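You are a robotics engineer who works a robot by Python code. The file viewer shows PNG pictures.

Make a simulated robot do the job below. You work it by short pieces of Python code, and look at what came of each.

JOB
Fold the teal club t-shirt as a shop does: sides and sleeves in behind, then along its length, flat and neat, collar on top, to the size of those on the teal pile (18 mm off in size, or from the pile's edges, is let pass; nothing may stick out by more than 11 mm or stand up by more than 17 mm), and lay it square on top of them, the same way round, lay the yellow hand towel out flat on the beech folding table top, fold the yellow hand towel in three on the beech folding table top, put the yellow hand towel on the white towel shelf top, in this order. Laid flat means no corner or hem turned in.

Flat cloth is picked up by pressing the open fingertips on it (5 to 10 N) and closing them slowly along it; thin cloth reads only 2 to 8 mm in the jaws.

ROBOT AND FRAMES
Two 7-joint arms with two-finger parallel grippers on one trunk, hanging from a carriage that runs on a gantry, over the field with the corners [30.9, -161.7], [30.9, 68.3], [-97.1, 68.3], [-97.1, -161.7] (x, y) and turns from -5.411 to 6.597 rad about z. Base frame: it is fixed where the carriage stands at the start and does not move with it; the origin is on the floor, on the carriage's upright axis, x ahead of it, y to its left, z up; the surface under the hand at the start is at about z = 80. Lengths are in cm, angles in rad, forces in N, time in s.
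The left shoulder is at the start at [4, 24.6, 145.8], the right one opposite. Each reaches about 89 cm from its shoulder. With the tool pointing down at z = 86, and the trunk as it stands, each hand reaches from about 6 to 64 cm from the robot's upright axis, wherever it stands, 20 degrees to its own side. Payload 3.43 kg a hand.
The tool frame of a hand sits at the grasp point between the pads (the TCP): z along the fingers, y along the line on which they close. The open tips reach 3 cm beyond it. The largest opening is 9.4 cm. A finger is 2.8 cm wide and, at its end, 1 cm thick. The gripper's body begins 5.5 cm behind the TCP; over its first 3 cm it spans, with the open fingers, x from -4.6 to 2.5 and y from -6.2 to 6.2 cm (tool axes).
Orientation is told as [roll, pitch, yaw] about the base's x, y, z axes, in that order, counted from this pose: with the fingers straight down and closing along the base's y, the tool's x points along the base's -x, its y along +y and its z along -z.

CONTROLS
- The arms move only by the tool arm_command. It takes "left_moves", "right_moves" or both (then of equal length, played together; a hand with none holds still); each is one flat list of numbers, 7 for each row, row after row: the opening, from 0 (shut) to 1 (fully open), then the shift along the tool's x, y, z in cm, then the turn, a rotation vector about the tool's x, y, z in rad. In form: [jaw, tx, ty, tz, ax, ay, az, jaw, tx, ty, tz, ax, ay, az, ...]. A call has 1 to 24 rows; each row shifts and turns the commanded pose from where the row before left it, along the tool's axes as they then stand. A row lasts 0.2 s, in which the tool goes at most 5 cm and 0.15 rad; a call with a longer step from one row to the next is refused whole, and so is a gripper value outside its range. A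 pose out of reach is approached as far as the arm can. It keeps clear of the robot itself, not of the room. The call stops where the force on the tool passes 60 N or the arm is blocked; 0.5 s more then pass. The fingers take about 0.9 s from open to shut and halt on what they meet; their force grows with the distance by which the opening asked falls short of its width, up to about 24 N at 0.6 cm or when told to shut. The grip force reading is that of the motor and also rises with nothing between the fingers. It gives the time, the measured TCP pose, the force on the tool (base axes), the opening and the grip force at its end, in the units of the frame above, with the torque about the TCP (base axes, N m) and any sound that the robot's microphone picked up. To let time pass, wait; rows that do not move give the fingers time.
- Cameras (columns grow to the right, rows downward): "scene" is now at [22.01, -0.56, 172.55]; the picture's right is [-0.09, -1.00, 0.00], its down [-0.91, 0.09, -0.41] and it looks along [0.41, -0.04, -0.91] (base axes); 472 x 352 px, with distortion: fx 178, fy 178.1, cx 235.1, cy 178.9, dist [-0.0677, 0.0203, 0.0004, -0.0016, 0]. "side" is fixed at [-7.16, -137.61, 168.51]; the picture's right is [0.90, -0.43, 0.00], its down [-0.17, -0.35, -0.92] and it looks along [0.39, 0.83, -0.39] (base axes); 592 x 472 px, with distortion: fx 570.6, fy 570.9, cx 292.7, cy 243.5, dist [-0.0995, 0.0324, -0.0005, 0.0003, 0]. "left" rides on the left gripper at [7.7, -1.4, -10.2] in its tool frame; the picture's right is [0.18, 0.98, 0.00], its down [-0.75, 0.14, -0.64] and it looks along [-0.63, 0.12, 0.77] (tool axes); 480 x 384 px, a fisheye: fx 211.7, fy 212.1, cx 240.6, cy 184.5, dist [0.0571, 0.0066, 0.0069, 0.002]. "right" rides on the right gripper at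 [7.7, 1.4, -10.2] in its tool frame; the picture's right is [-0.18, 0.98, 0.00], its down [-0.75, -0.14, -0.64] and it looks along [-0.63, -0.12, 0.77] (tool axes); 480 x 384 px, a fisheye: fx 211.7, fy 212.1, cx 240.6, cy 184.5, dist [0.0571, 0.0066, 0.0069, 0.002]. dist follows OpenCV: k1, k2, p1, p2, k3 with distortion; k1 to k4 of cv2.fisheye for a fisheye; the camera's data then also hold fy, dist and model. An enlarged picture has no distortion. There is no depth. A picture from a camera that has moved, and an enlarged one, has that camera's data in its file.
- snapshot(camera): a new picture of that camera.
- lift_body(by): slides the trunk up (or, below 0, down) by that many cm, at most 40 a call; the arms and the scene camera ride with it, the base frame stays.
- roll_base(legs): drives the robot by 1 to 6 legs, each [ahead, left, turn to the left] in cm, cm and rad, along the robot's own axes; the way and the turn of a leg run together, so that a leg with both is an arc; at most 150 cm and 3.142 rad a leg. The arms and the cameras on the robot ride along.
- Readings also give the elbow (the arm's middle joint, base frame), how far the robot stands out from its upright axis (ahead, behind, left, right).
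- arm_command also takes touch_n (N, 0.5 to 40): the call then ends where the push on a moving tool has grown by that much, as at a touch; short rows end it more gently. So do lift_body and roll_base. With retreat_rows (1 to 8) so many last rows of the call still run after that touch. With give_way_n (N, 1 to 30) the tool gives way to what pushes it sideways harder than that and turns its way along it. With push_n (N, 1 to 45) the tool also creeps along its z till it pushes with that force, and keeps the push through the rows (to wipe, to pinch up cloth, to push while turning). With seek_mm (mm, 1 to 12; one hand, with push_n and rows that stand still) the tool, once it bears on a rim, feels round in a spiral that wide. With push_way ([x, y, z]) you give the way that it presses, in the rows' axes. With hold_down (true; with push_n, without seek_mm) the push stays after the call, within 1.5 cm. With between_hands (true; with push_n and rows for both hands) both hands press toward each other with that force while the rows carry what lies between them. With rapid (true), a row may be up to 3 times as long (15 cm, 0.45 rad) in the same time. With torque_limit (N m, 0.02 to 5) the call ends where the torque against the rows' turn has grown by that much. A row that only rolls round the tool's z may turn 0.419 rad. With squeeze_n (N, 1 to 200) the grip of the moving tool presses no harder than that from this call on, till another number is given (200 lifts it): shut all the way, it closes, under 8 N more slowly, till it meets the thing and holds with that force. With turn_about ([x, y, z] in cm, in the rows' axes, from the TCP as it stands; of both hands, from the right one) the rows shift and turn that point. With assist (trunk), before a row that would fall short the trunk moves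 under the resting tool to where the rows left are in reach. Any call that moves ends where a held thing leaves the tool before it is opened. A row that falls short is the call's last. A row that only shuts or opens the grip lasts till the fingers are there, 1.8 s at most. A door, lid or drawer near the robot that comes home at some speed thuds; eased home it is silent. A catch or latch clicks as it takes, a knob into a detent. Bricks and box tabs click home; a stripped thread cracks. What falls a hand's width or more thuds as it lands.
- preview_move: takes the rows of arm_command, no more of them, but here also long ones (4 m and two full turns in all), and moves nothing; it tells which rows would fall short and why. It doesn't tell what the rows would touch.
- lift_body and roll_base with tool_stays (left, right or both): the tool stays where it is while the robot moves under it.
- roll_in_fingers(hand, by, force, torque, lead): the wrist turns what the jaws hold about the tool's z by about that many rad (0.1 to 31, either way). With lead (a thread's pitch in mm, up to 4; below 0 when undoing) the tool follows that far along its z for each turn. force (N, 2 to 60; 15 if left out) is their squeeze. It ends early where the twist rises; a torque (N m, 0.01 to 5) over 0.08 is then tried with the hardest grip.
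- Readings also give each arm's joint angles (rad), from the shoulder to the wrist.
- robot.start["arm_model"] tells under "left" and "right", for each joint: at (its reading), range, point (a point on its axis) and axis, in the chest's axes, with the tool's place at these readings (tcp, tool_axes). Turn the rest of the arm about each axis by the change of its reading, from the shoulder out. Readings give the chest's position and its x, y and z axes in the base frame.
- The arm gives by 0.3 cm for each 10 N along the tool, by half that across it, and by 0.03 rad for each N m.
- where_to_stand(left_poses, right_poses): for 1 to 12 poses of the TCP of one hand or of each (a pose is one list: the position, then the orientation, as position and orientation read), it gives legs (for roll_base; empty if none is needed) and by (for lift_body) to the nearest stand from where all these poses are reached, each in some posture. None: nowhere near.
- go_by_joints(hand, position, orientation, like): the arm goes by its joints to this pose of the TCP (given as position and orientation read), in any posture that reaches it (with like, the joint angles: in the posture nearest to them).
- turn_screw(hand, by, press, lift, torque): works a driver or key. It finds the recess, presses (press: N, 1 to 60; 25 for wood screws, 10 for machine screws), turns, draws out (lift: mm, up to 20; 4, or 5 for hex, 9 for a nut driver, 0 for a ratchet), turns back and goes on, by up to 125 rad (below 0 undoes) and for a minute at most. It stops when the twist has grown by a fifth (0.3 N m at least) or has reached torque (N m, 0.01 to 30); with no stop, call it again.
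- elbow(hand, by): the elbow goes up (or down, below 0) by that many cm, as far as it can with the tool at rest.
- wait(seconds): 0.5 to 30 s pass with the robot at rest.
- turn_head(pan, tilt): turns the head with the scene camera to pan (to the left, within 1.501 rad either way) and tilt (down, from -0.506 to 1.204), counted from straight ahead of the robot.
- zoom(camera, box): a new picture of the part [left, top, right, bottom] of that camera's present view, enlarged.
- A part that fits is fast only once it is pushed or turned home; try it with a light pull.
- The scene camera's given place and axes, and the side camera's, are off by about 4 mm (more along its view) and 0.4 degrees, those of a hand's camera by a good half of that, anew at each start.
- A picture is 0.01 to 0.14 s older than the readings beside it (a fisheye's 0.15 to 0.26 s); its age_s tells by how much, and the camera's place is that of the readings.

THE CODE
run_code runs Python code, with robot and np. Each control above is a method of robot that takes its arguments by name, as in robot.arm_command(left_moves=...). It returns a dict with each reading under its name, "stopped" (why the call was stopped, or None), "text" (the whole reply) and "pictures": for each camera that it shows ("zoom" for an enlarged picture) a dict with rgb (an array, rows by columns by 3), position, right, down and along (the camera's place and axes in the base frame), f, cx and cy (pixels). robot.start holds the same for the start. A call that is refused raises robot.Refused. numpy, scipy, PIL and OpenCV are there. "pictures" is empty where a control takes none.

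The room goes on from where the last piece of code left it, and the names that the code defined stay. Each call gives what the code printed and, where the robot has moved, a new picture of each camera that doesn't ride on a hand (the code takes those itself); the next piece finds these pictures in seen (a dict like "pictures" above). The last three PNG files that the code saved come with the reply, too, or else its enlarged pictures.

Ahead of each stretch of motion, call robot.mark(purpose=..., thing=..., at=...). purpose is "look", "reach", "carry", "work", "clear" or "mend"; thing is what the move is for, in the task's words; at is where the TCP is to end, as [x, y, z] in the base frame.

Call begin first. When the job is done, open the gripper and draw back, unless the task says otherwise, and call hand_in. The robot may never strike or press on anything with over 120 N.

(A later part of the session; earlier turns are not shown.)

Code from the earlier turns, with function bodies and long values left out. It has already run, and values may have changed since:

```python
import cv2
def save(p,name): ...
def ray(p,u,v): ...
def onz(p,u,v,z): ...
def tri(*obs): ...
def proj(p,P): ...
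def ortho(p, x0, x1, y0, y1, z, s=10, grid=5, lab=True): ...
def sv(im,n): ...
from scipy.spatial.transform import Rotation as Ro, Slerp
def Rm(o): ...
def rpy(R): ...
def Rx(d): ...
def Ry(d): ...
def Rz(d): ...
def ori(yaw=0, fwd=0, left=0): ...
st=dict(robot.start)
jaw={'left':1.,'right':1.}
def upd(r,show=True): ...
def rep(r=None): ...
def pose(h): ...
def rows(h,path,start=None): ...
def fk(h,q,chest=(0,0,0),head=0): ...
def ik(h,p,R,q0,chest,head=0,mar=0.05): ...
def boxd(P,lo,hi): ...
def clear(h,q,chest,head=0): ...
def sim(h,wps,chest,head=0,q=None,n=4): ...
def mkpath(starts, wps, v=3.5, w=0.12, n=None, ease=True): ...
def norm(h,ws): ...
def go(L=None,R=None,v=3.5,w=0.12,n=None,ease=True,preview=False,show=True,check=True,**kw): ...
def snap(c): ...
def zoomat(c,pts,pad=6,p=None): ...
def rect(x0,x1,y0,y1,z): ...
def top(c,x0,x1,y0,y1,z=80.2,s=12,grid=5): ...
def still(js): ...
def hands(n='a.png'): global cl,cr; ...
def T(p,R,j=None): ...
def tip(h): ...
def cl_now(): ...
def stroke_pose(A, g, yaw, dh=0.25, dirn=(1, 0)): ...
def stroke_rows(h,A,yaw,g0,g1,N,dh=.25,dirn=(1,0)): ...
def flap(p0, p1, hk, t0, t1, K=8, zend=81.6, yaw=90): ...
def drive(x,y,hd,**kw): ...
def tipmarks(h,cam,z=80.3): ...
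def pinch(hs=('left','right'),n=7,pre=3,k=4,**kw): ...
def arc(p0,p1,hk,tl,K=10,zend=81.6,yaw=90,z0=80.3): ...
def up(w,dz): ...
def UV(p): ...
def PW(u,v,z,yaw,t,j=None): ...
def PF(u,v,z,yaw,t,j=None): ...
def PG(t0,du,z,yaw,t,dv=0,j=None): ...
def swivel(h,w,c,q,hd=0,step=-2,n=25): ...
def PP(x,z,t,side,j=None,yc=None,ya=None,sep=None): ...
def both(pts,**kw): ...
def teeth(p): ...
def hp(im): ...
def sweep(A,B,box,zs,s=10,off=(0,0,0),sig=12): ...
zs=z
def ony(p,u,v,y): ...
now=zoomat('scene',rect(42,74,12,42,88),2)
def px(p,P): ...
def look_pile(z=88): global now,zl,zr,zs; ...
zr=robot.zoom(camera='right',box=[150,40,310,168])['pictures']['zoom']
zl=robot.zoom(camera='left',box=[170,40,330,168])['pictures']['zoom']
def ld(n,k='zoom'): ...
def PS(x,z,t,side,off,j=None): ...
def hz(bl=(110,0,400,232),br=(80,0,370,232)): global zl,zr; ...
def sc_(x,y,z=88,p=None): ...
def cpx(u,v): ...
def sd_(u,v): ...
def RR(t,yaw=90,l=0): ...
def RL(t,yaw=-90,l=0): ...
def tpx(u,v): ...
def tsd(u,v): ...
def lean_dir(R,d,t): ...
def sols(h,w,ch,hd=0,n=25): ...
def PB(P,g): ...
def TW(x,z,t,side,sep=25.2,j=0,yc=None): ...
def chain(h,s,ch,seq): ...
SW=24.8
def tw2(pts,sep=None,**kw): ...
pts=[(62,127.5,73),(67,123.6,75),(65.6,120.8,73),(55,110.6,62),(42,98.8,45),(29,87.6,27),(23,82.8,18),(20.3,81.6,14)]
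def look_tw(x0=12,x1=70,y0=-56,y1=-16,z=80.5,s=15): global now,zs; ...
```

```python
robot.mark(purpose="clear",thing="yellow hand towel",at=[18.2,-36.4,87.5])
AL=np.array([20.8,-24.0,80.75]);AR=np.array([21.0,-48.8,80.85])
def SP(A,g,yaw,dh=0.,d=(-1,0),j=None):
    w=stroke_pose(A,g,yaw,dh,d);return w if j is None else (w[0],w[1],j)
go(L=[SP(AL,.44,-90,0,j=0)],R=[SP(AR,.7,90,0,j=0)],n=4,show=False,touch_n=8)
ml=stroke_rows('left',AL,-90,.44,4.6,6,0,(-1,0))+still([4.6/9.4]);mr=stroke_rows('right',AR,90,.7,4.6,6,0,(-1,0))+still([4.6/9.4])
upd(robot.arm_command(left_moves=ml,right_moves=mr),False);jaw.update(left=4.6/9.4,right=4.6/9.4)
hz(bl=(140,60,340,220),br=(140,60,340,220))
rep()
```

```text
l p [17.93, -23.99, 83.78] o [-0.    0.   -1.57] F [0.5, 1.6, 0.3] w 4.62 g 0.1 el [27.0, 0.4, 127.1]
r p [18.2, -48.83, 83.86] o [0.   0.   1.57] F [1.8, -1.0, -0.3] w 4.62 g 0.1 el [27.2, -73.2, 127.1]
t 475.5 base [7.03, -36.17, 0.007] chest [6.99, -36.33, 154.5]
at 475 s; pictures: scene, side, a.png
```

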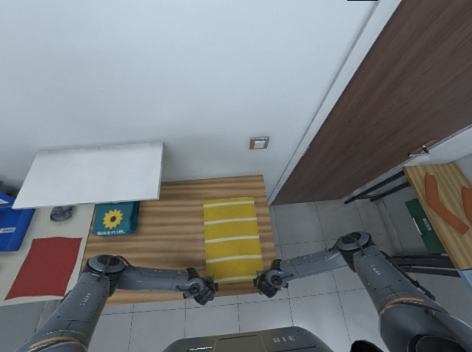

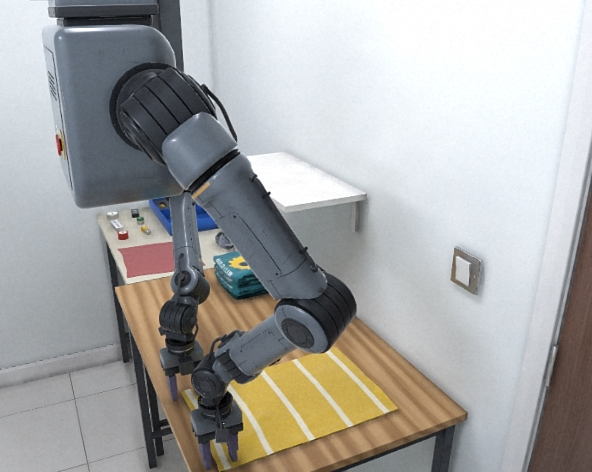

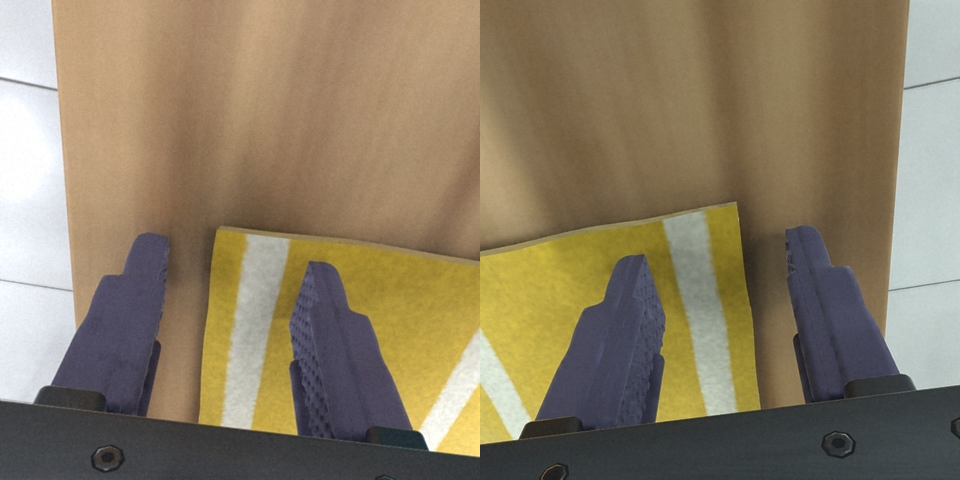

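```python
go(L=[T((18.4,-23.6,85.5),ori(-90),.42)],R=[T((18.5,-48.8,85.5),ori(90),.42)],n=4,show=False)
upd(robot.wait(seconds=1.5),False)
hz(bl=(120,40,380,248),br=(100,40,360,248))
look_tw()
rep()
```

```text
l p [18.47, -23.64, 88.55] o [-0.    0.   -1.57] F [-0.5, 0.9, -1.5] w 3.91 g 0.1 el [27.4, 3.1, 128.7]
r p [18.4, -48.75, 88.46] o [ 0.   -0.    1.57] F [0.3, -1.5, -1.1] w 3.91 g 0.1 el [27.5, -75.6, 128.6]
t 478.8 base [7.03, -36.17, 0.007] chest [6.99, -36.33, 154.5]
at 479 s; pictures: scene, side, a.png, c.png, b.png
```

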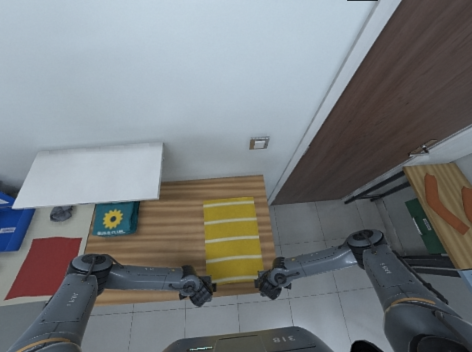

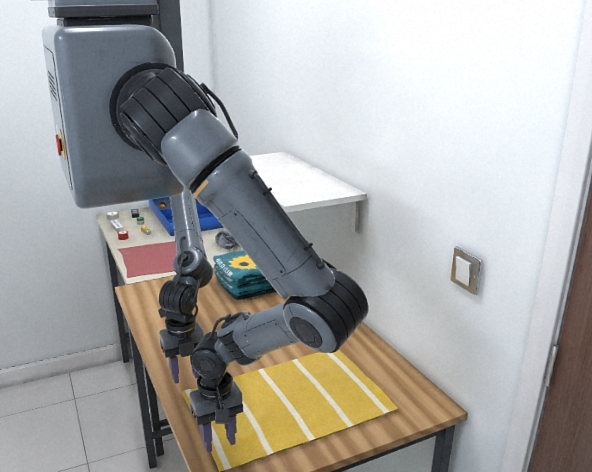

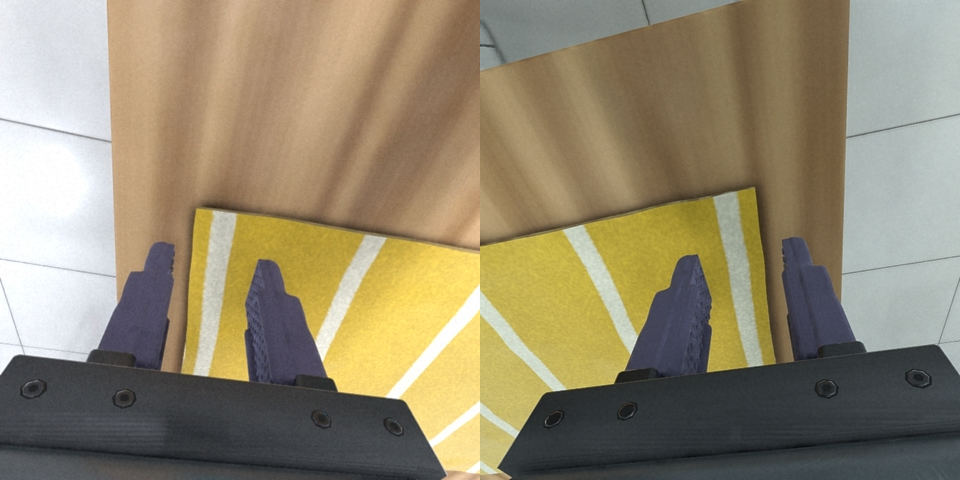

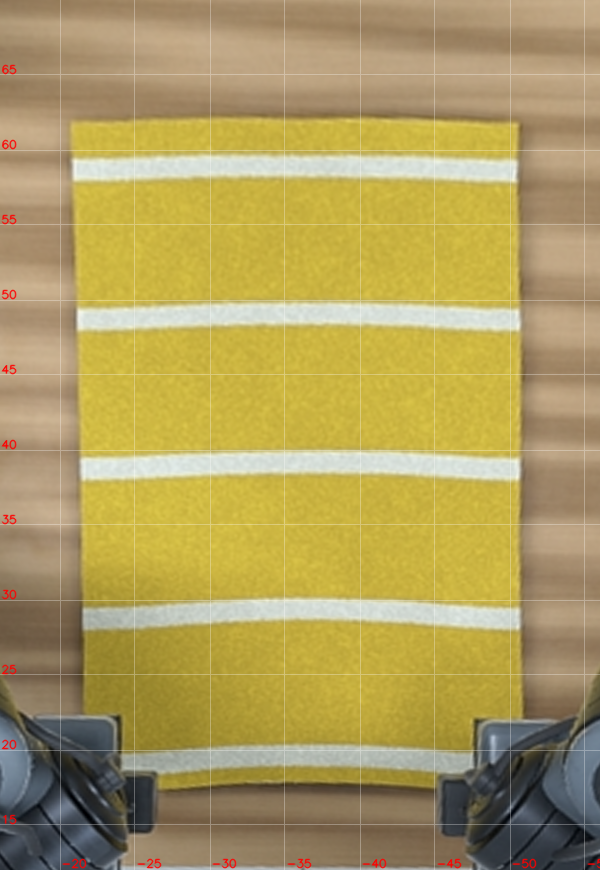

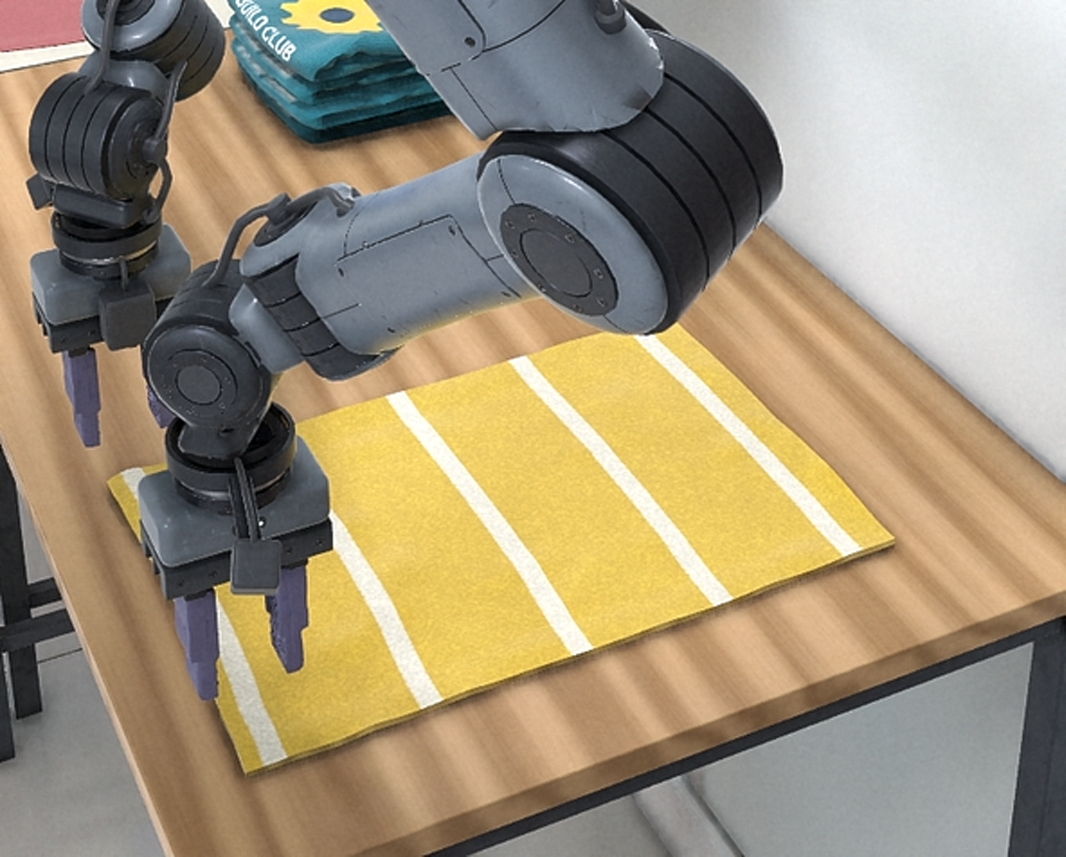

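```python
NL=onz(zl,197,208,80.45);NR=onz(zr,755-480,187,80.45)
print(NL.round(2),onz(zl,189,300,80.45).round(2),tipmarks('left',zl,80.45),NR.round(2),onz(zr,767-480,290,80.45).round(2),tipmarks('right',zr,80.45))
print('side near R',onz(zs,246/1.8,768/1.8,80.45).round(2),'far R',onz(zs,893/1.8,540/1.8,80.45).round(2),'near L',onz(zs,108/1.8,482/1.8,80.45).round(2))
FLAT=now;FLATS=zs
pts=[(22.5,84.5,-5),(30.5,88.5,-16),(38,85.6,-26),(42,82.3,-30)]
for h,s in(('left',1),('right',-1)): sim(h,[TW(18.5,80.4,0,s)]+[TW(*p,s) for p in pts]+[TW(48,88,-15,s),TW(59.5,88.5,0,s)],st['chest position'],st['robot x, y, heading'][2])
```

```text
[ 17.   -22.43  80.45] [ 17.37 -29.31  80.45] [[16.28, -24.64], [21.69, -24.62]] [ 17.35 -51.28  80.45] [ 17.63 -44.15  80.45] [[21.63, -47.72], [16.23, -47.73]]
side near R [ 16.99 -51.33  80.45] far R [ 61.5  -50.71  80.45] near L [ 16.65 -22.88  80.45]
l [ 18.5 -23.8  83.4] err 0.0/0.0 q [ 0.48  0.5  -1.96  1.55 -0.44 -0.87  0.68] el [ 24.   2. 126.] clr shelf,wall,table [18.3 41.8  7.6]
l [ 22.8 -23.8  87.5] err 0.0/0.0 q [ 0.45  0.56 -1.65  1.62 -0.8  -0.85  0.73] el [ 24.   4. 127.] clr shelf,wall,table [18.  41.1  8.5]
l [ 31.3 -23.8  91.4] err 0.0/0.0 q [ 0.56  0.46 -1.41  1.44 -1.27 -0.61  0.83] el [ 28.   1. 128.] clr shelf,wall,table [ 7.6 28.4 12. ]
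l [ 39.3 -23.8  88.3] err 0.0/0.0 q [ 0.7   0.16 -1.37  0.72 -1.33 -0.37  0.47] el [ 33.  -9. 129.] clr shelf,wall,table [ 2.8 17.9  9.9]
l [ 43.5 -23.8  84.9] err 1.4/1.4 q [ 0.85 -0.16 -2.52  0.33 -0.92  0.73  0.85] el [ 34. -19. 131.] clr shelf,wall,table [ 3.1 16.8  7. ]
l [ 48.8 -23.8  90.9] err 0.0/0.1 q [ 1.08  0.1  -2.17  0.87 -0.94  0.2   0.9 ] el [ 40. -11. 137.] clr shelf,wall,table [ 4.1 15.4  8.1]
l [ 59.5 -23.8  91.5] err 0.0/0.0 q [ 1.05  0.   -2.08  0.54 -0.86  0.1   0.71] el [ 39. -14. 136.] clr shelf,wall,table [ 4.2  8.4 14.3]
r [ 18.5 -49.   83.4] err 0.0/0.0 q [ 0.48  0.51 -1.95  1.55 -0.42 -0.87  0.68] el [ 24. -75. 126.] clr shelf,wall,table [45.2 41.4  7.6]
r [ 22.8 -49.   87.5] err 0.0/0.0 q [ 0.44  0.57 -1.65  1.63 -0.79 -0.86  0.73] el [ 24. -77. 127.] clr shelf,wall,table [42.2 41.1  8.5]
r [ 31.3 -49.   91.4] err 0.0/0.0 q [ 0.55  0.48 -1.41  1.46 -1.26 -0.61  0.83] el [ 28. -74. 128.] clr shelf,wall,table [35.9 28.4 12. ]
r [ 39.3 -49.   88.3] err 0.0/0.0 q [ 0.69  0.18 -1.36  0.75 -1.33 -0.37  0.49] el [ 33. -64. 129.] clr shelf,wall,table [34.6 17.9  9.9]
r [ 43.5 -49.   84.9] err 1.2/1.2 q [ 0.85 -0.15 -2.52  0.33 -0.91  0.73  0.86] el [ 34. -54. 131.] clr shelf,wall,table [30.  16.4  6.8]
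r [ 48.8 -49.   90.9] err 0.0/0.0 q [ 1.08  0.13 -2.15  0.89 -0.95  0.18  0.9 ] el [ 40. -62. 137.] clr shelf,wall,table [29.9 15.3  8. ]
r [ 59.5 -49.   91.5] err 0.0/0.0 q [ 1.05  0.04 -2.05  0.59 -0.87  0.07  0.71] el [ 40. -59. 136.] clr shelf,wall,table [31.7  8.4 14.3]
at 479 s; pictures: none, as the robot has not moved
```

```python
robot.mark(purpose="reach",thing="yellow hand towel",at=[18.7,-36.85,83.4])
AL=np.array([20.95,-24.2,80.55]);AR=np.array([21.0,-49.5,80.55]);dB=(-1,0)
go(L=[SP(AL,3.8,-90,-.2)],R=[SP(AR,3.8,90,-.2)],n=5,show=False)
ml=still([3.8/9.4]*2)+stroke_rows('left',AL,-90,3.8,1.4,5,-.15,dB)+still([0,0,0]);mr=still([3.8/9.4]*2)+stroke_rows('right',AR,90,3.8,1.4,5,-.15,dB)+still([0,0,0])
upd(robot.arm_command(left_moves=ml,right_moves=mr,push_n=7));jaw.update(left=0.,right=0.)
print(tip('left'),tip('right'))
hz(bl=(140,60,340,220),br=(140,60,340,220))
```

```text
l p [19.54, -24.22, 83.27] o [ 0.08 -0.   -1.58] F [-1.3, 1.5, 7.1] w 0.61 g 5.3 el [27.3, 0.0, 127.1]
r p [19.73, -49.46, 83.31] o [-0.07  0.    1.56] F [1.8, -2.4, 7.5] w 0.48 g 23.9 el [27.3, -73.5, 127.4]
t 488.4 base [7.03, -36.17, 0.007] chest [7.01, -36.34, 154.52]
[ 19.77967324 -24.23069799  80.27960834] [ 19.94875982 -49.46747094  80.31799593]
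at 488 s; pictures: scene, side, a.png
```

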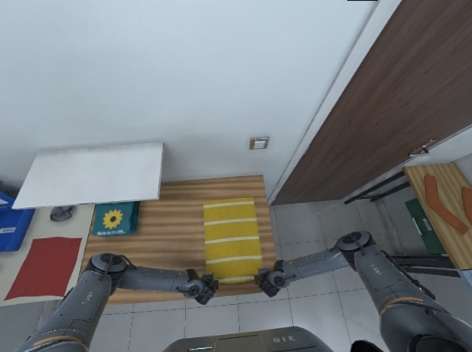

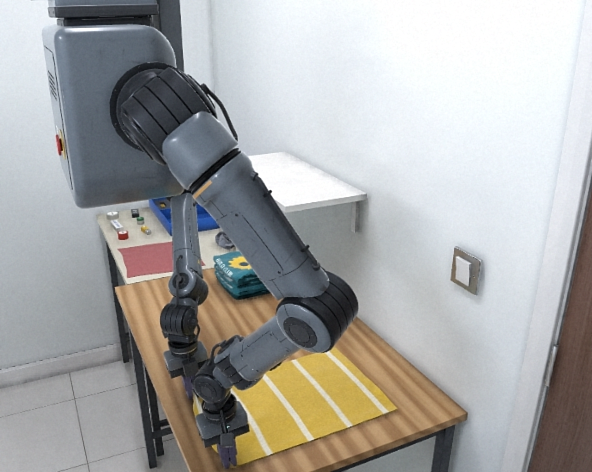

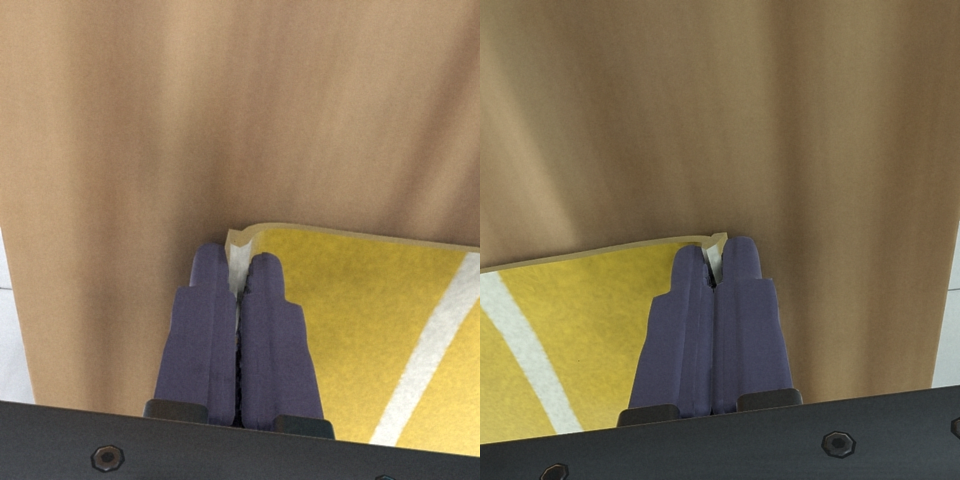

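```python
SW=25.3
def tw3(pts,**kw):
    return go(L=[TW(p[0],p[1],p[2],1,SW,p[4] if len(p)>4 else 0,p[3]) for p in pts],R=[TW(p[0],p[1],p[2],-1,SW,p[4] if len(p)>4 else 0,p[3]) for p in pts],**kw)
pts=[(22,84.3,0,-36.85),(30.5,88.5,-10,-36.7),(38,85.6,-18,-36.6),(41.6,82.4,-22,-36.5)]
robot.mark(purpose="work",thing="yellow hand towel",at=[42.7,-36.5,85.2])
tw3(pts,v=2.2,w=.1)
cl_now()
hz(bl=(60,40,340,264),br=(140,40,420,264))
look_tw(x0=24,x1=66,s=19)
```

```text
l p [42.84, -23.77, 84.96] o [-0.38 -0.   -1.57] F [-0.4, -0.3, 0.2] w 0.48 g 24.2 el [34.3, -16.4, 130.3]
r p [42.74, -49.15, 84.96] o [0.38 0.   1.57] F [1.3, -1.3, -0.3] w 0.44 g 24.2 el [34.9, -57.7, 130.4]
t 492.0 base [7.03, -36.17, 0.007] chest [6.99, -36.33, 154.51]
left clear shelf,wall,table (5.9, 17.4, 7.1) [0.796, -0.054, -1.854, 0.349, -1.114, 0.096, 0.48]
right clear shelf,wall,table (32.8, 17.4, 7.1) [0.801, -0.002, -1.833, 0.44, -1.11, 0.052, 0.508]
at 492 s; pictures: scene, side, a.png, c.png, b.png
```

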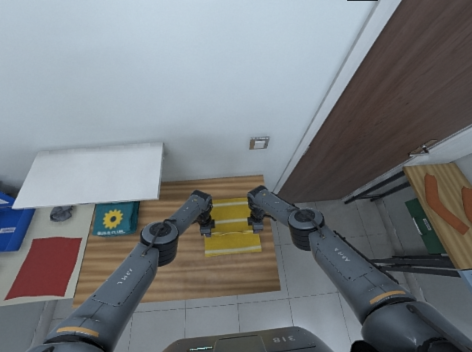

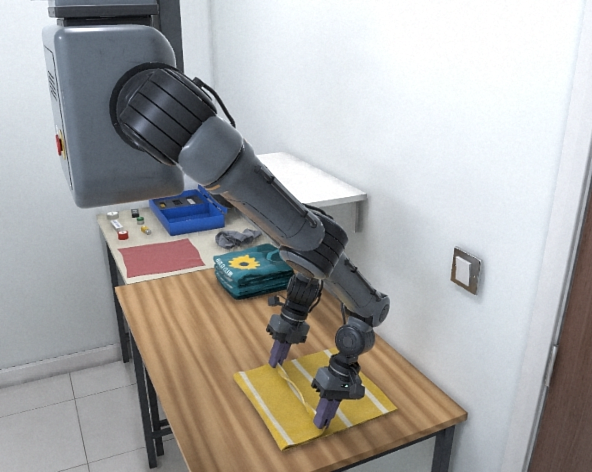

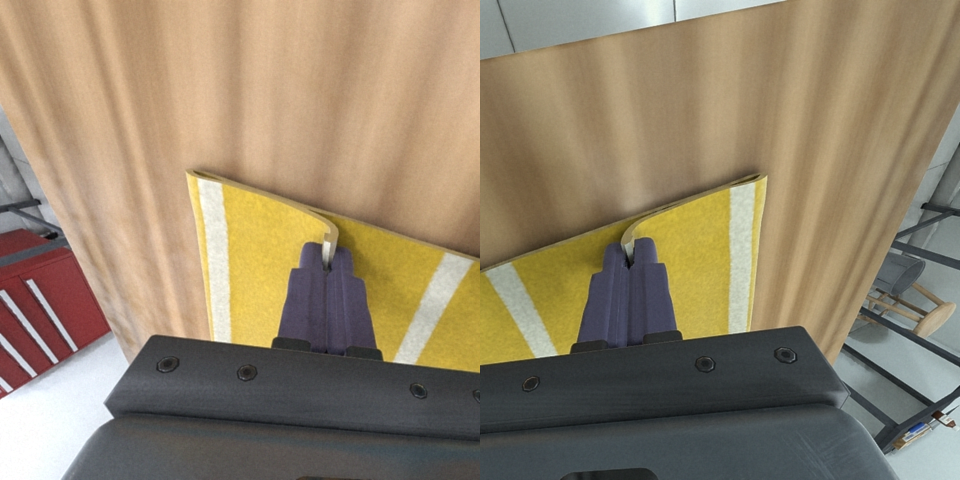

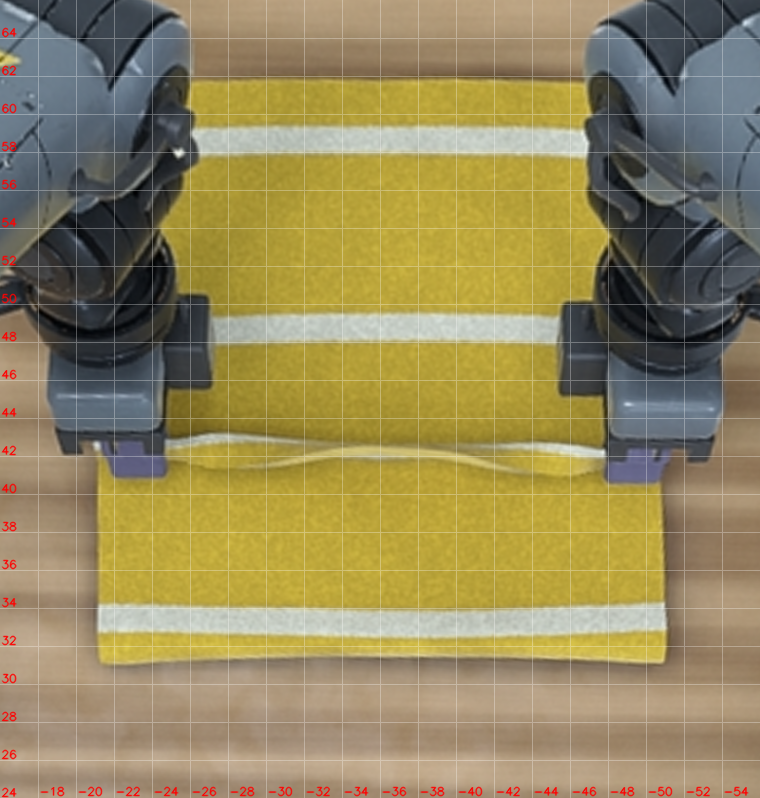

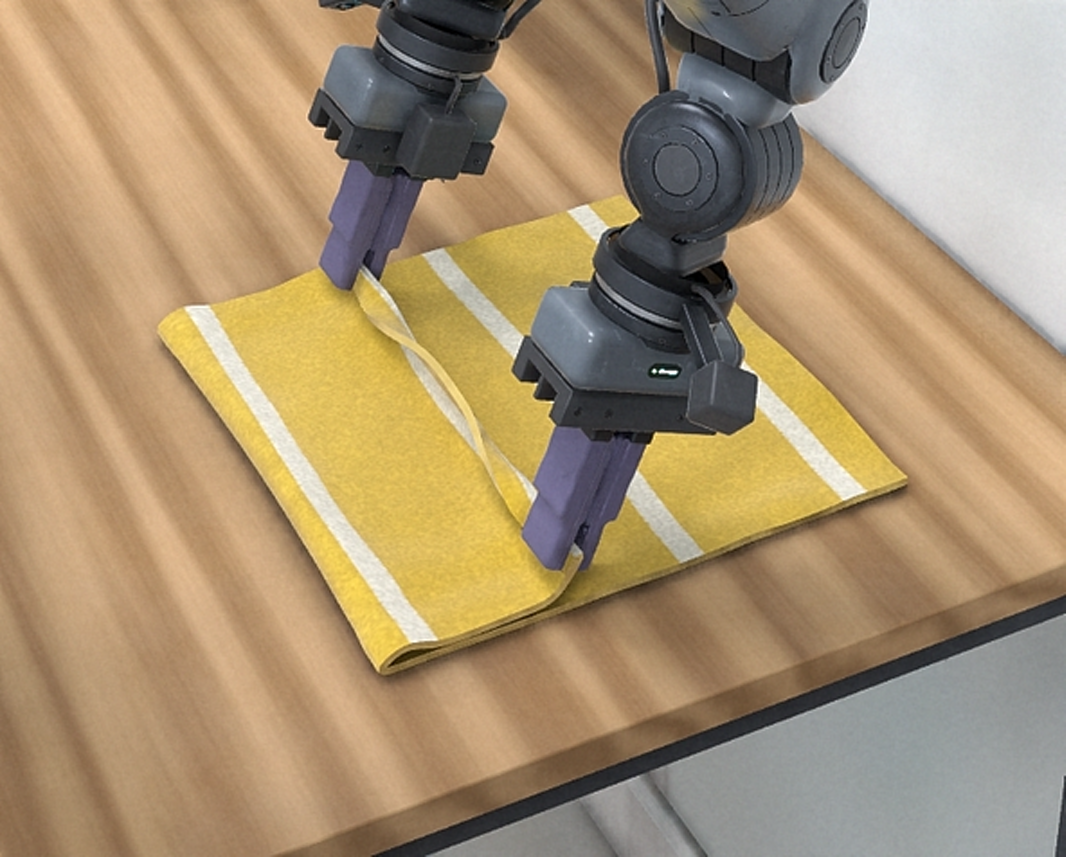

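```python
robot.mark(purpose="clear",thing="yellow hand towel",at=[44.5,-36.5,84.6])
AL=np.array([41.45,-23.85,81.75]);AR=np.array([41.45,-49.15,81.75]);dF=(1,0)
go(L=[SP(AL,.46,-90,-.48,dF,0)],R=[SP(AR,.46,90,-.48,dF,0)],n=3,show=False)
ml=stroke_rows('left',AL,-90,.46,4.8,6,-.48,dF)+still([4.8/9.4]);mr=stroke_rows('right',AR,90,.46,4.8,6,-.48,dF)+still([4.8/9.4])
upd(robot.arm_command(left_moves=ml,right_moves=mr));jaw.update(left=4.8/9.4,right=4.8/9.4)
hz(bl=(100,40,380,264),br=(100,40,380,264))
look_tw(x0=24,x1=66,s=19)
```

```text
l p [44.49, -23.85, 84.49] o [-0.09  0.   -1.57] F [-1.2, 2.0, -0.2] w 4.76 g 0.0 el [34.0, -6.6, 130.0]
r p [44.47, -49.16, 84.48] o [ 0.09 -0.    1.57] F [0.2, -0.9, 0.9] w 4.86 g 0.0 el [34.6, -66.4, 130.4]
t 495.9 base [7.03, -36.17, 0.007] chest [7.0, -36.33, 154.43]
at 496 s; pictures: scene, side, a.png, c.png, b.png
```

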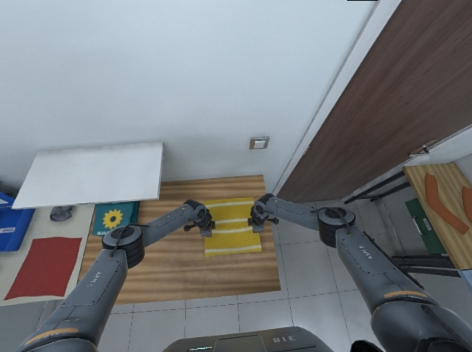

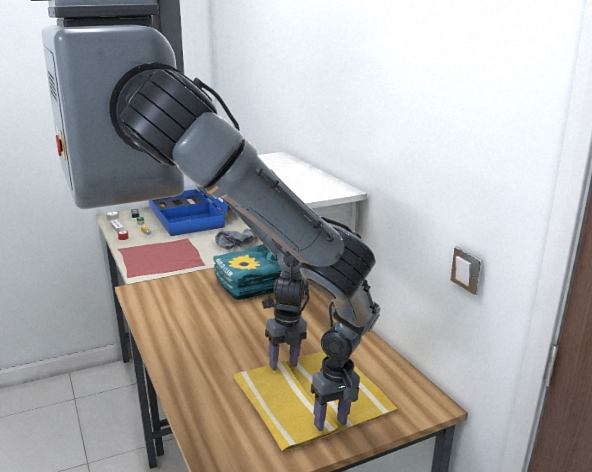

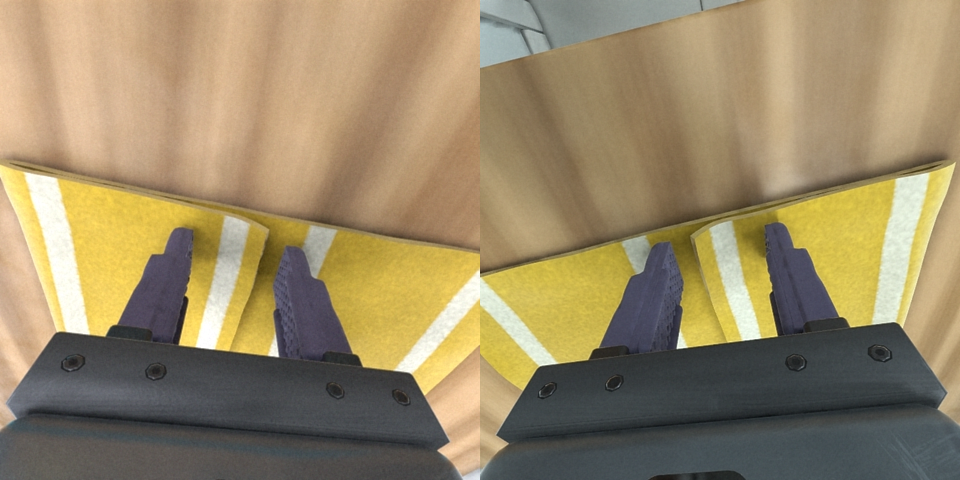

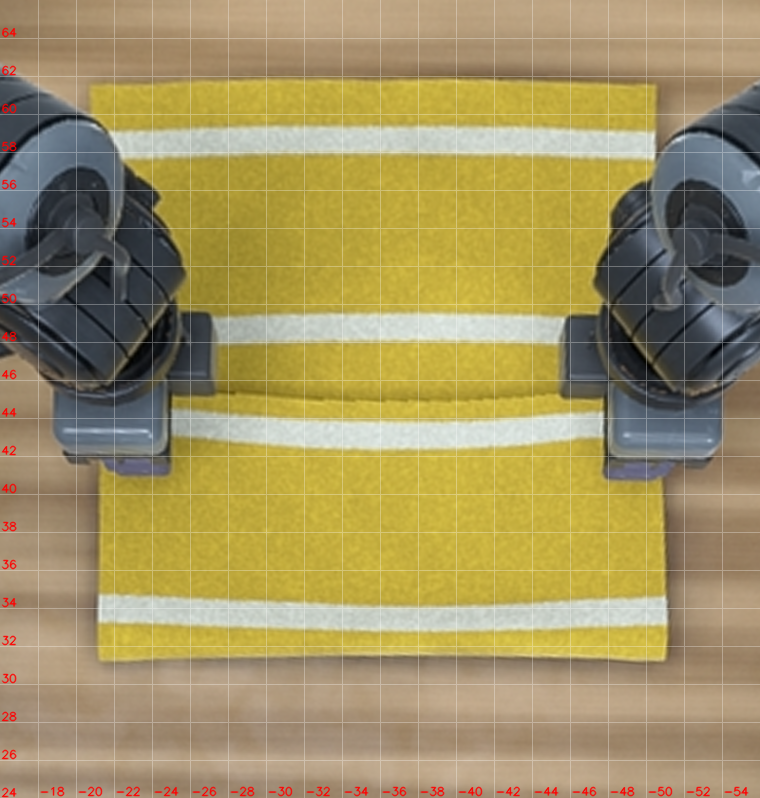

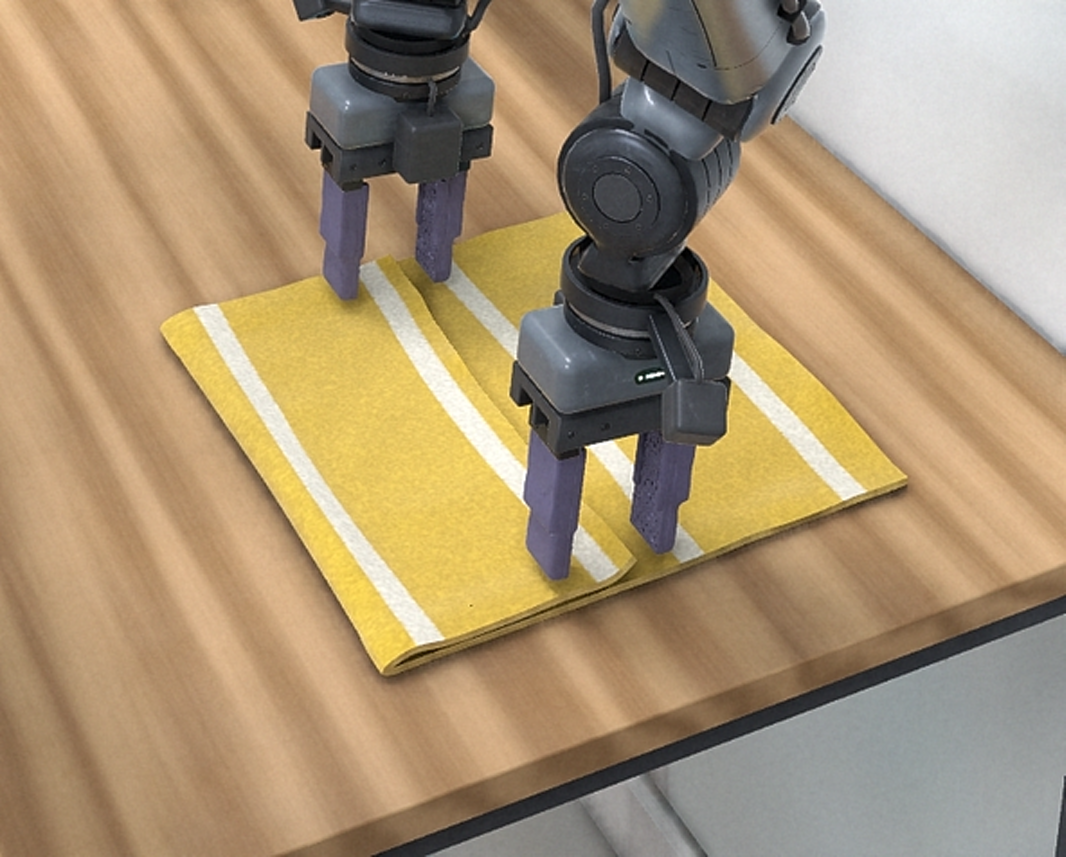

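```python
SW=26.0;YT=-36.3
seq=[(52,85,0),(60,85,0),(60,80.4,0),(56.5,84.5,3),(47.5,89,12),(39.5,86,22),(35.3,82.8,28),(33,81,0)]
for ch in([15,-40.5,154.4],[7,-36.3,146.4]):
    print(ch)
    for h,s in(('left',1),('right',-1)): sim(h,[TW(*p,s,SW) for p in seq],ch,0)
```

```text
[15, -40.5, 154.4]
l [ 52.  -23.3  88. ] err 0.0/0.0 q [ 0.73  0.5  -1.61  1.27 -0.87 -0.53  0.58] el [ 40.  -3. 131.] clr shelf,wall,table [-2.4 13.9  9.3]
l [ 60.  -23.3  88. ] err 0.0/0.0 q [ 0.77  0.34 -1.48  0.92 -0.92 -0.44  0.39] el [ 42.  -7. 131.] clr shelf,wall,table [-2.8  7.9 12.2]
l [ 60.  -23.3  83.4] err 0.0/0.0 q [ 0.71  0.2  -1.42  0.61 -0.8  -0.39  0.18] el [ 41. -12. 129.] clr shelf,wall,table [-2.   7.9  7.6]
l [ 56.3 -23.3  87.5] err 0.0/0.0 q [ 0.61  0.44 -1.32  1.12 -0.85 -0.64  0.31] el [ 38.  -4. 129.] clr shelf,wall,table [-2.9  8.9  8.6]
l [ 46.9 -23.3  91.9] err 0.0/0.0 q [ 0.43  0.71 -1.36  1.68 -0.62 -0.93  0.34] el [ 31.   4. 129.] clr shelf,wall,table [-1.9 14.7 12.4]
l [ 38.4 -23.3  88.8] err 0.0/0.0 q [ 0.38  0.74 -1.79  1.73  0.28 -0.99 -0.07] el [ 28.   5. 129.] clr shelf,wall,table [ 6.7 25.3 10.9]
l [ 33.9 -23.3  85.4] err 0.0/0.0 q [ 0.26  0.64 -1.91  1.56  0.7  -0.89 -0.28] el [ 26.   2. 126.] clr shelf,wall,table [16.9 34.2  6.8]
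l [ 33.  -23.3  84. ] err 0.0/0.0 q [ 0.11  0.65 -1.26  1.55 -0.48 -0.9   0.14] el [ 23.   2. 126.] clr shelf,wall,table [14.7 34.9  7.3]
r [ 52.  -49.3  88. ] err 0.0/0.0 q [ 0.75  0.29 -1.64  1.15 -0.91 -0.56  0.69] el [ 42. -72. 130.] clr shelf,wall,table [34.2 14.   9.3]
r [ 60.  -49.3  88. ] err 0.0/0.0 q [ 0.79  0.14 -1.51  0.77 -0.93 -0.47  0.45] el [ 43. -67. 131.] clr shelf,wall,table [34.2  7.9 12.2]
r [ 60.  -49.3  83.4] err 0.0/0.0 q [ 0.72 -0.05 -1.4   0.34 -0.77 -0.4   0.15] el [ 42. -60. 129.] clr shelf,wall,table [34.6  7.9  7.6]
r [ 56.3 -49.3  87.5] err 0.0/0.0 q [ 0.62  0.25 -1.32  1.01 -0.86 -0.71  0.35] el [ 39. -71. 128.] clr shelf,wall,table [34.4  8.9  8.6]
r [ 46.9 -49.3  91.9] err 0.0/0.0 q [ 0.45  0.5  -1.37  1.59 -0.69 -1.04  0.44] el [ 33. -79. 127.] clr shelf,wall,table [33.9 14.7 12.4]
r [ 38.4 -49.3  88.8] err 0.0/0.0 q [ 0.54  0.5  -1.95  1.65  0.08 -1.13  0.26] el [ 34. -79. 127.] clr shelf,wall,table [35.1 25.3 10.9]
r [ 33.9 -49.3  85.4] err 0.0/0.0 q [ 0.52  0.37 -2.24  1.5   0.5  -1.15  0.17] el [ 33. -75. 125.] clr shelf,wall,table [40.  34.1  6.8]
r [ 33.  -49.3  84. ] err 0.0/0.0 q [ 0.21  0.46 -1.39  1.46 -0.54 -0.98  0.29] el [ 26. -77. 123.] clr shelf,wall,table [39.3 34.9  7.3]
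[7, -36.3, 146.4]
l [ 52.  -23.3  88. ] err 0.0/0.0 q [ 0.9   0.38 -1.52  1.2  -1.12 -0.49  0.69] el [ 37.  -2. 126.] clr shelf,wall,table [-1.5 15.6  3.3]
l [ 60.  -23.3  88. ] err 0.0/0.0 q [ 0.96  0.18 -1.44  0.74 -1.1  -0.39  0.42] el [ 39.  -9. 127.] clr shelf,wall,table [-2.4  7.9 12.2]
l [ 60.  -23.3  83.4] err 0.0/0.0 q [ 0.9   0.03 -1.38  0.39 -0.97 -0.36  0.18] el [ 38. -14. 126.] clr shelf,wall,table [-1.5  7.9  7.6]
l [ 56.3 -23.3  87.5] err 0.0/0.0 q [ 0.8   0.31 -1.27  1.02 -1.1  -0.63  0.43] el [ 36.  -4. 124.] clr shelf,wall,table [-2.3  8.9  8.6]
l [ 46.9 -23.3  91.9] err 0.0/0.0 q [ 0.62  0.56 -1.22  1.66 -1.13 -0.93  0.69] el [ 29.   4. 122.] clr shelf,wall,table [-1.3 14.7 12.4]
l [ 38.4 -23.3  88.8] err 0.0/0.0 q [ 0.58  0.71 -1.62  1.87 -0.38 -1.13  0.39] el [ 26.   8. 123.] clr shelf,wall,table [ 5.5 25.3 10.9]
l [ 33.9 -23.3  85.4] err 0.0/0.0 q [ 0.7   0.62 -2.1   1.82  0.28 -1.16  0.16] el [ 28.   6. 123.] clr shelf,wall,table [15.2 34.2  6.8]
l [ 33.  -23.3  84. ] err 0.0/0.0 q [ 0.37  0.57 -1.25  1.65 -1.03 -0.95  0.62] el [ 23.   4. 119.] clr shelf,wall,table [13.2 33.2  7.3]
r [ 52.  -49.3  88. ] err 0.0/0.0 q [ 0.93  0.38 -1.57  1.21 -1.1  -0.46  0.72] el [ 37. -71. 127.] clr shelf,wall,table [34.2 15.6  3.3]
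r [ 60.  -49.3  88. ] err 0.0/0.0 q [ 0.97  0.18 -1.48  0.74 -1.09 -0.36  0.44] el [ 39. -64. 128.] clr shelf,wall,table [34.2  7.9 12.2]
r [ 60.  -49.3  83.4] err 0.0/0.0 q [ 0.91  0.03 -1.42  0.38 -0.97 -0.33  0.2 ] el [ 38. -59. 126.] clr shelf,wall,table [34.6  7.9  7.6]
r [ 56.3 -49.3  87.5] err 0.0/0.0 q [ 0.82  0.32 -1.3   1.03 -1.09 -0.6   0.45] el [ 36. -69. 124.] clr shelf,wall,table [34.4  8.9  8.6]
r [ 46.9 -49.3  91.9] err 0.0/0.0 q [ 0.64  0.56 -1.25  1.66 -1.12 -0.92  0.71] el [ 30. -77. 123.] clr shelf,wall,table [33.9 14.7 12.4]
r [ 38.4 -49.3  88.8] err 0.0/0.0 q [ 0.59  0.71 -1.64  1.87 -0.39 -1.13  0.41] el [ 26. -81. 123.] clr shelf,wall,table [35.1 25.3 10.9]
r [ 33.9 -49.3  85.4] err 0.0/0.0 q [ 0.71  0.62 -2.11  1.82  0.27 -1.16  0.18] el [ 29. -78. 123.] clr shelf,wall,table [40.  34.2  6.8]
r [ 33.  -49.3  84. ] err 0.0/0.0 q [ 0.38  0.57 -1.27  1.65 -1.03 -0.94  0.63] el [ 23. -77. 119.] clr shelf,wall,table [39.3 33.2  7.3]
at 496 s; pictures: none, as the robot has not moved
```

```python
def ev(h,s,ch,hd,seq):
    q=np.array(st[h+'_joint angles']);p,R,_,_=fk(h,q,ch,hd);em=0;cm=99
    for x in seq:
        P,Q,_=TW(*x,s,SW);sl=Slerp([0,1],Ro.from_matrix([R,Q]))
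        for u in(.5,1):
            q,e=ik(h,p+(P-p)*u,sl(u).as_matrix(),q,ch,hd);em=max(em,e);cm=min(cm,clear(h,q,ch,hd)[0])
        p,R=P,Q
    return round(float(em),1),cm
seq=[(60,84,0),(60,80.4,0),(56.5,84.5,8),(47.5,89,18),(39.5,86,25),(35.3,82.8,28),(33,81,0)]
for bx,by,hd in[(16,-48,.1),(16,-50,.15),(17,-54,.25),(18,-56,.25),(17,-52,.2),(19,-60,.35),(17,-56,.4),(15,-52,.3)]:
    ch=[bx,by,154.4];print(bx,by,hd,ev('left',1,ch,hd,seq),ev('right',-1,ch,hd,seq))
```

```text
16 -48 0.1 (0.0, -0.4) (0.0, 34.1)
16 -50 0.15 (0.0, 0.6) (0.0, 34.1)
17 -54 0.25 (0.0, 3.2) (0.0, 34.1)
18 -56 0.25 (0.0, 2.7) (0.0, 34.1)
17 -52 0.2 (0.0, 1.2) (0.0, 34.1)
19 -60 0.35 (0.9, 5.0) (0.0, 34.1)
17 -56 0.4 (2.5, 5.2) (0.0, 34.1)
15 -52 0.3 (1.9, 4.2) (0.0, 34.1)
at 496 s; pictures: none, as the robot has not moved
```

```python
robot.mark(purpose="reach",thing="yellow hand towel",at=[60,-36.3,86.5])
go(L=[T((45,-23.85,85.5),ori(-90),.42)],R=[T((45,-49.15,85.5),ori(90),.42)],n=3,show=False)
drive(17.2,-55,.27)
wl=[TW(60,83.5,0,1,SW,.41)];wr=[TW(60,83.5,0,-1,SW,.41)]
sim('left',wl+[TW(60,80.4,0,1,SW)],st['chest position'],st['robot x, y, heading'][2]);sim('right',wr+[TW(60,80.4,0,-1,SW)],st['chest position'],st['robot x, y, heading'][2])
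go(L=wl+[TW(60,80.3,0,1,SW,.41)],R=wr+[TW(60,80.3,0,-1,SW,.41)],preview=True);
```

```text
l p [50.71, -32.67, 88.49] o [ 0.   0.  -1.3] F [0.1, 0.2, 0.3] w 3.94 g 0.0 el [34.6, -14.9, 131.6]
r p [57.6, -57.02, 88.52] o [-0.   -0.    1.84] F [0.4, 0.5, -0.2] w 3.94 g 0.0 el [54.0, -80.1, 132.5]
t 498.8 base [17.35, -55.13, 0.282] chest [17.51, -54.98, 154.44]
l [ 60.  -23.3  86.5] err 0.0/0.0 q [ 0.87  0.13 -1.73  0.48 -0.85 -0.11  0.08] el [ 39. -22. 132.] clr shelf,wall,table [ 5.   7.9 10.7]
l [ 60.  -23.3  83.4] err 0.2/0.2 q [ 0.84 -0.07 -2.52  0.21 -0.55  0.44  0.63] el [ 38. -28. 130.] clr shelf,wall,table [6.4 7.9 7.7]
r [ 60.  -49.3  86.5] err 0.0/0.0 q [ 0.76  0.1  -1.55  0.77 -0.89 -0.48  0.78] el [ 51. -71. 130.] clr shelf,wall,table [34.7  7.4 10.7]
r [ 60.  -49.3  83.4] err 0.0/0.0 q [ 0.69 -0.   -1.45  0.53 -0.79 -0.48  0.56] el [ 48. -68. 129.] clr shelf,wall,table [34.9  7.5  7.6]
PREVIEW 7 every row is in reach
at 499 s; pictures: scene, side
```

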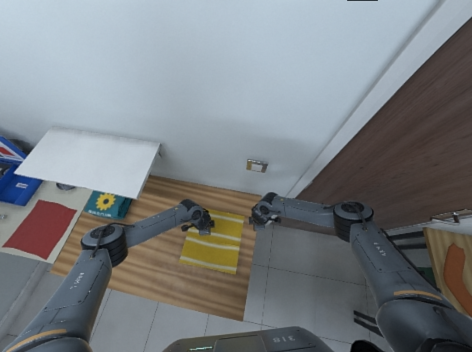

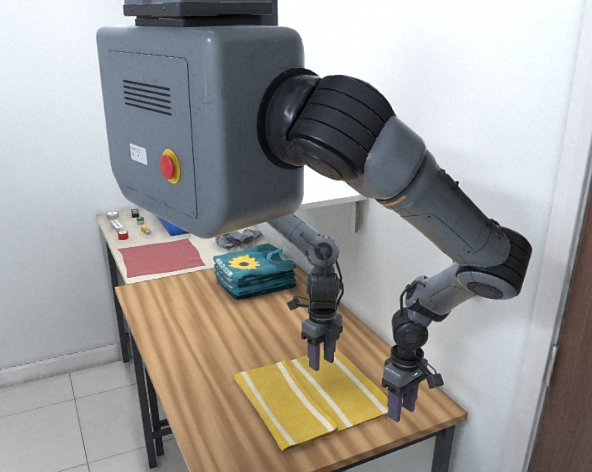

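```python
go(L=wl,R=wr,v=3,w=.12)
cl_now()
hz(bl=(120,40,380,248),br=(100,40,360,248))
```

```text
l p [60.03, -23.31, 86.53] o [-0.    0.   -1.57] F [0.3, 1.0, -0.1] w 3.94 g 0.1 el [39.2, -21.7, 132.61]
r p [60.0, -49.28, 86.5] o [ 0.   -0.    1.57] F [1.5, -1.4, 0.5] w 3.94 g 0.0 el [51.4, -70.5, 130.6]
t 500.7 base [17.37, -55.18, 0.282] chest [17.53, -55.03, 154.44]
left clear shelf,wall,table (5.8, 8.0, 10.7) [0.894, 0.131, -1.815, 0.499, -0.834, -0.065, 0.152]
right clear shelf,wall,table (34.6, 7.5, 10.7) [0.803, 0.079, -1.676, 0.766, -0.881, -0.391, 0.862]
at 501 s; pictures: scene, side, a.png
```

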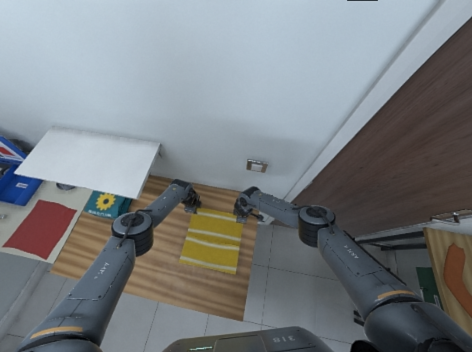

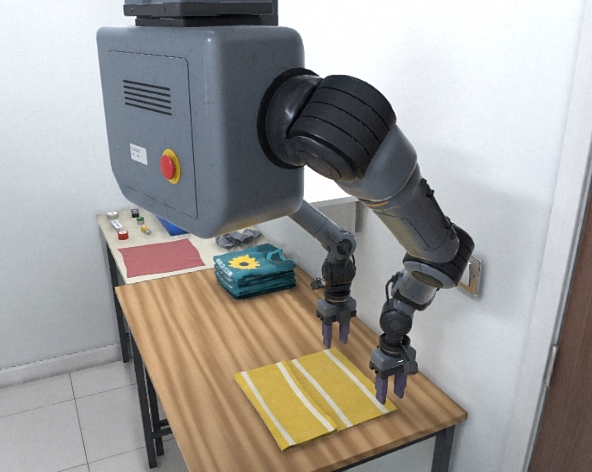

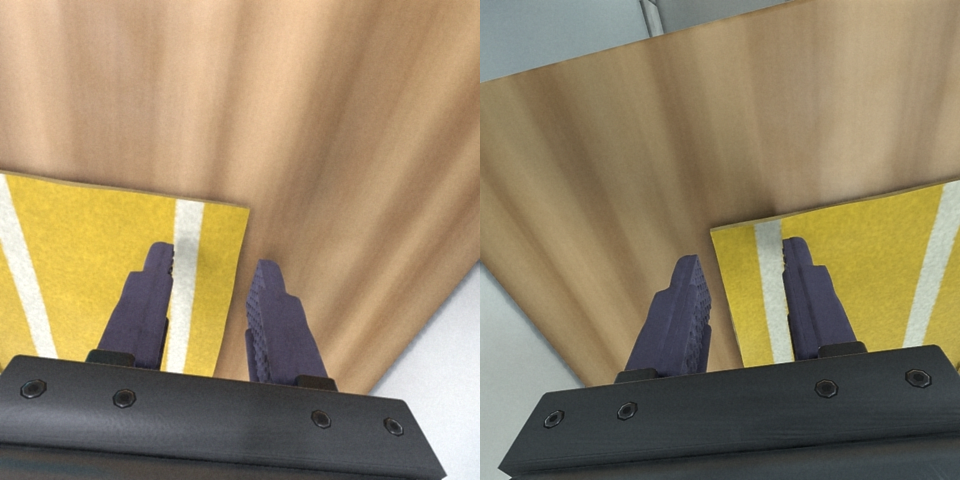

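```python
print('L',onz(zl,249,210,80.45).round(2),onz(zl,234,290,80.45).round(2),tipmarks('left',zl,80.45))
print('R',onz(zr,711-480,231,80.45).round(2),onz(zr,730-480,305,80.45).round(2),tipmarks('right',zr,80.45))
print('edges',onz(zl,3,176,80.45).round(2),onz(zr,955-480,185,80.45).round(2))
n2=zoomat('scene',rect(28,64,-54,-18,80.5),2);sv(ortho(n2,28,64,-54,-18,80.7,22,2),'c.png')
cl,cr=snap('left'),snap('right')
sv(np.hstack([ortho(cl,28,64,-36,-16,80.7,20,2),ortho(cr,28,64,-56,-36,80.7,20,2)]),'a.png')
```

```text
L [ 61.33 -20.97  80.45] [ 61.66 -26.16  80.45] [[57.9, -23.35], [62.76, -23.34]]
R [ 61.66 -50.55  80.45] [ 61.71 -45.31  80.45] [[62.72, -49.22], [57.87, -49.22]]
edges [ 48.7  -21.61  80.45] [ 48.82 -50.61  80.45]
at 501 s; pictures: c.png, a.png
```

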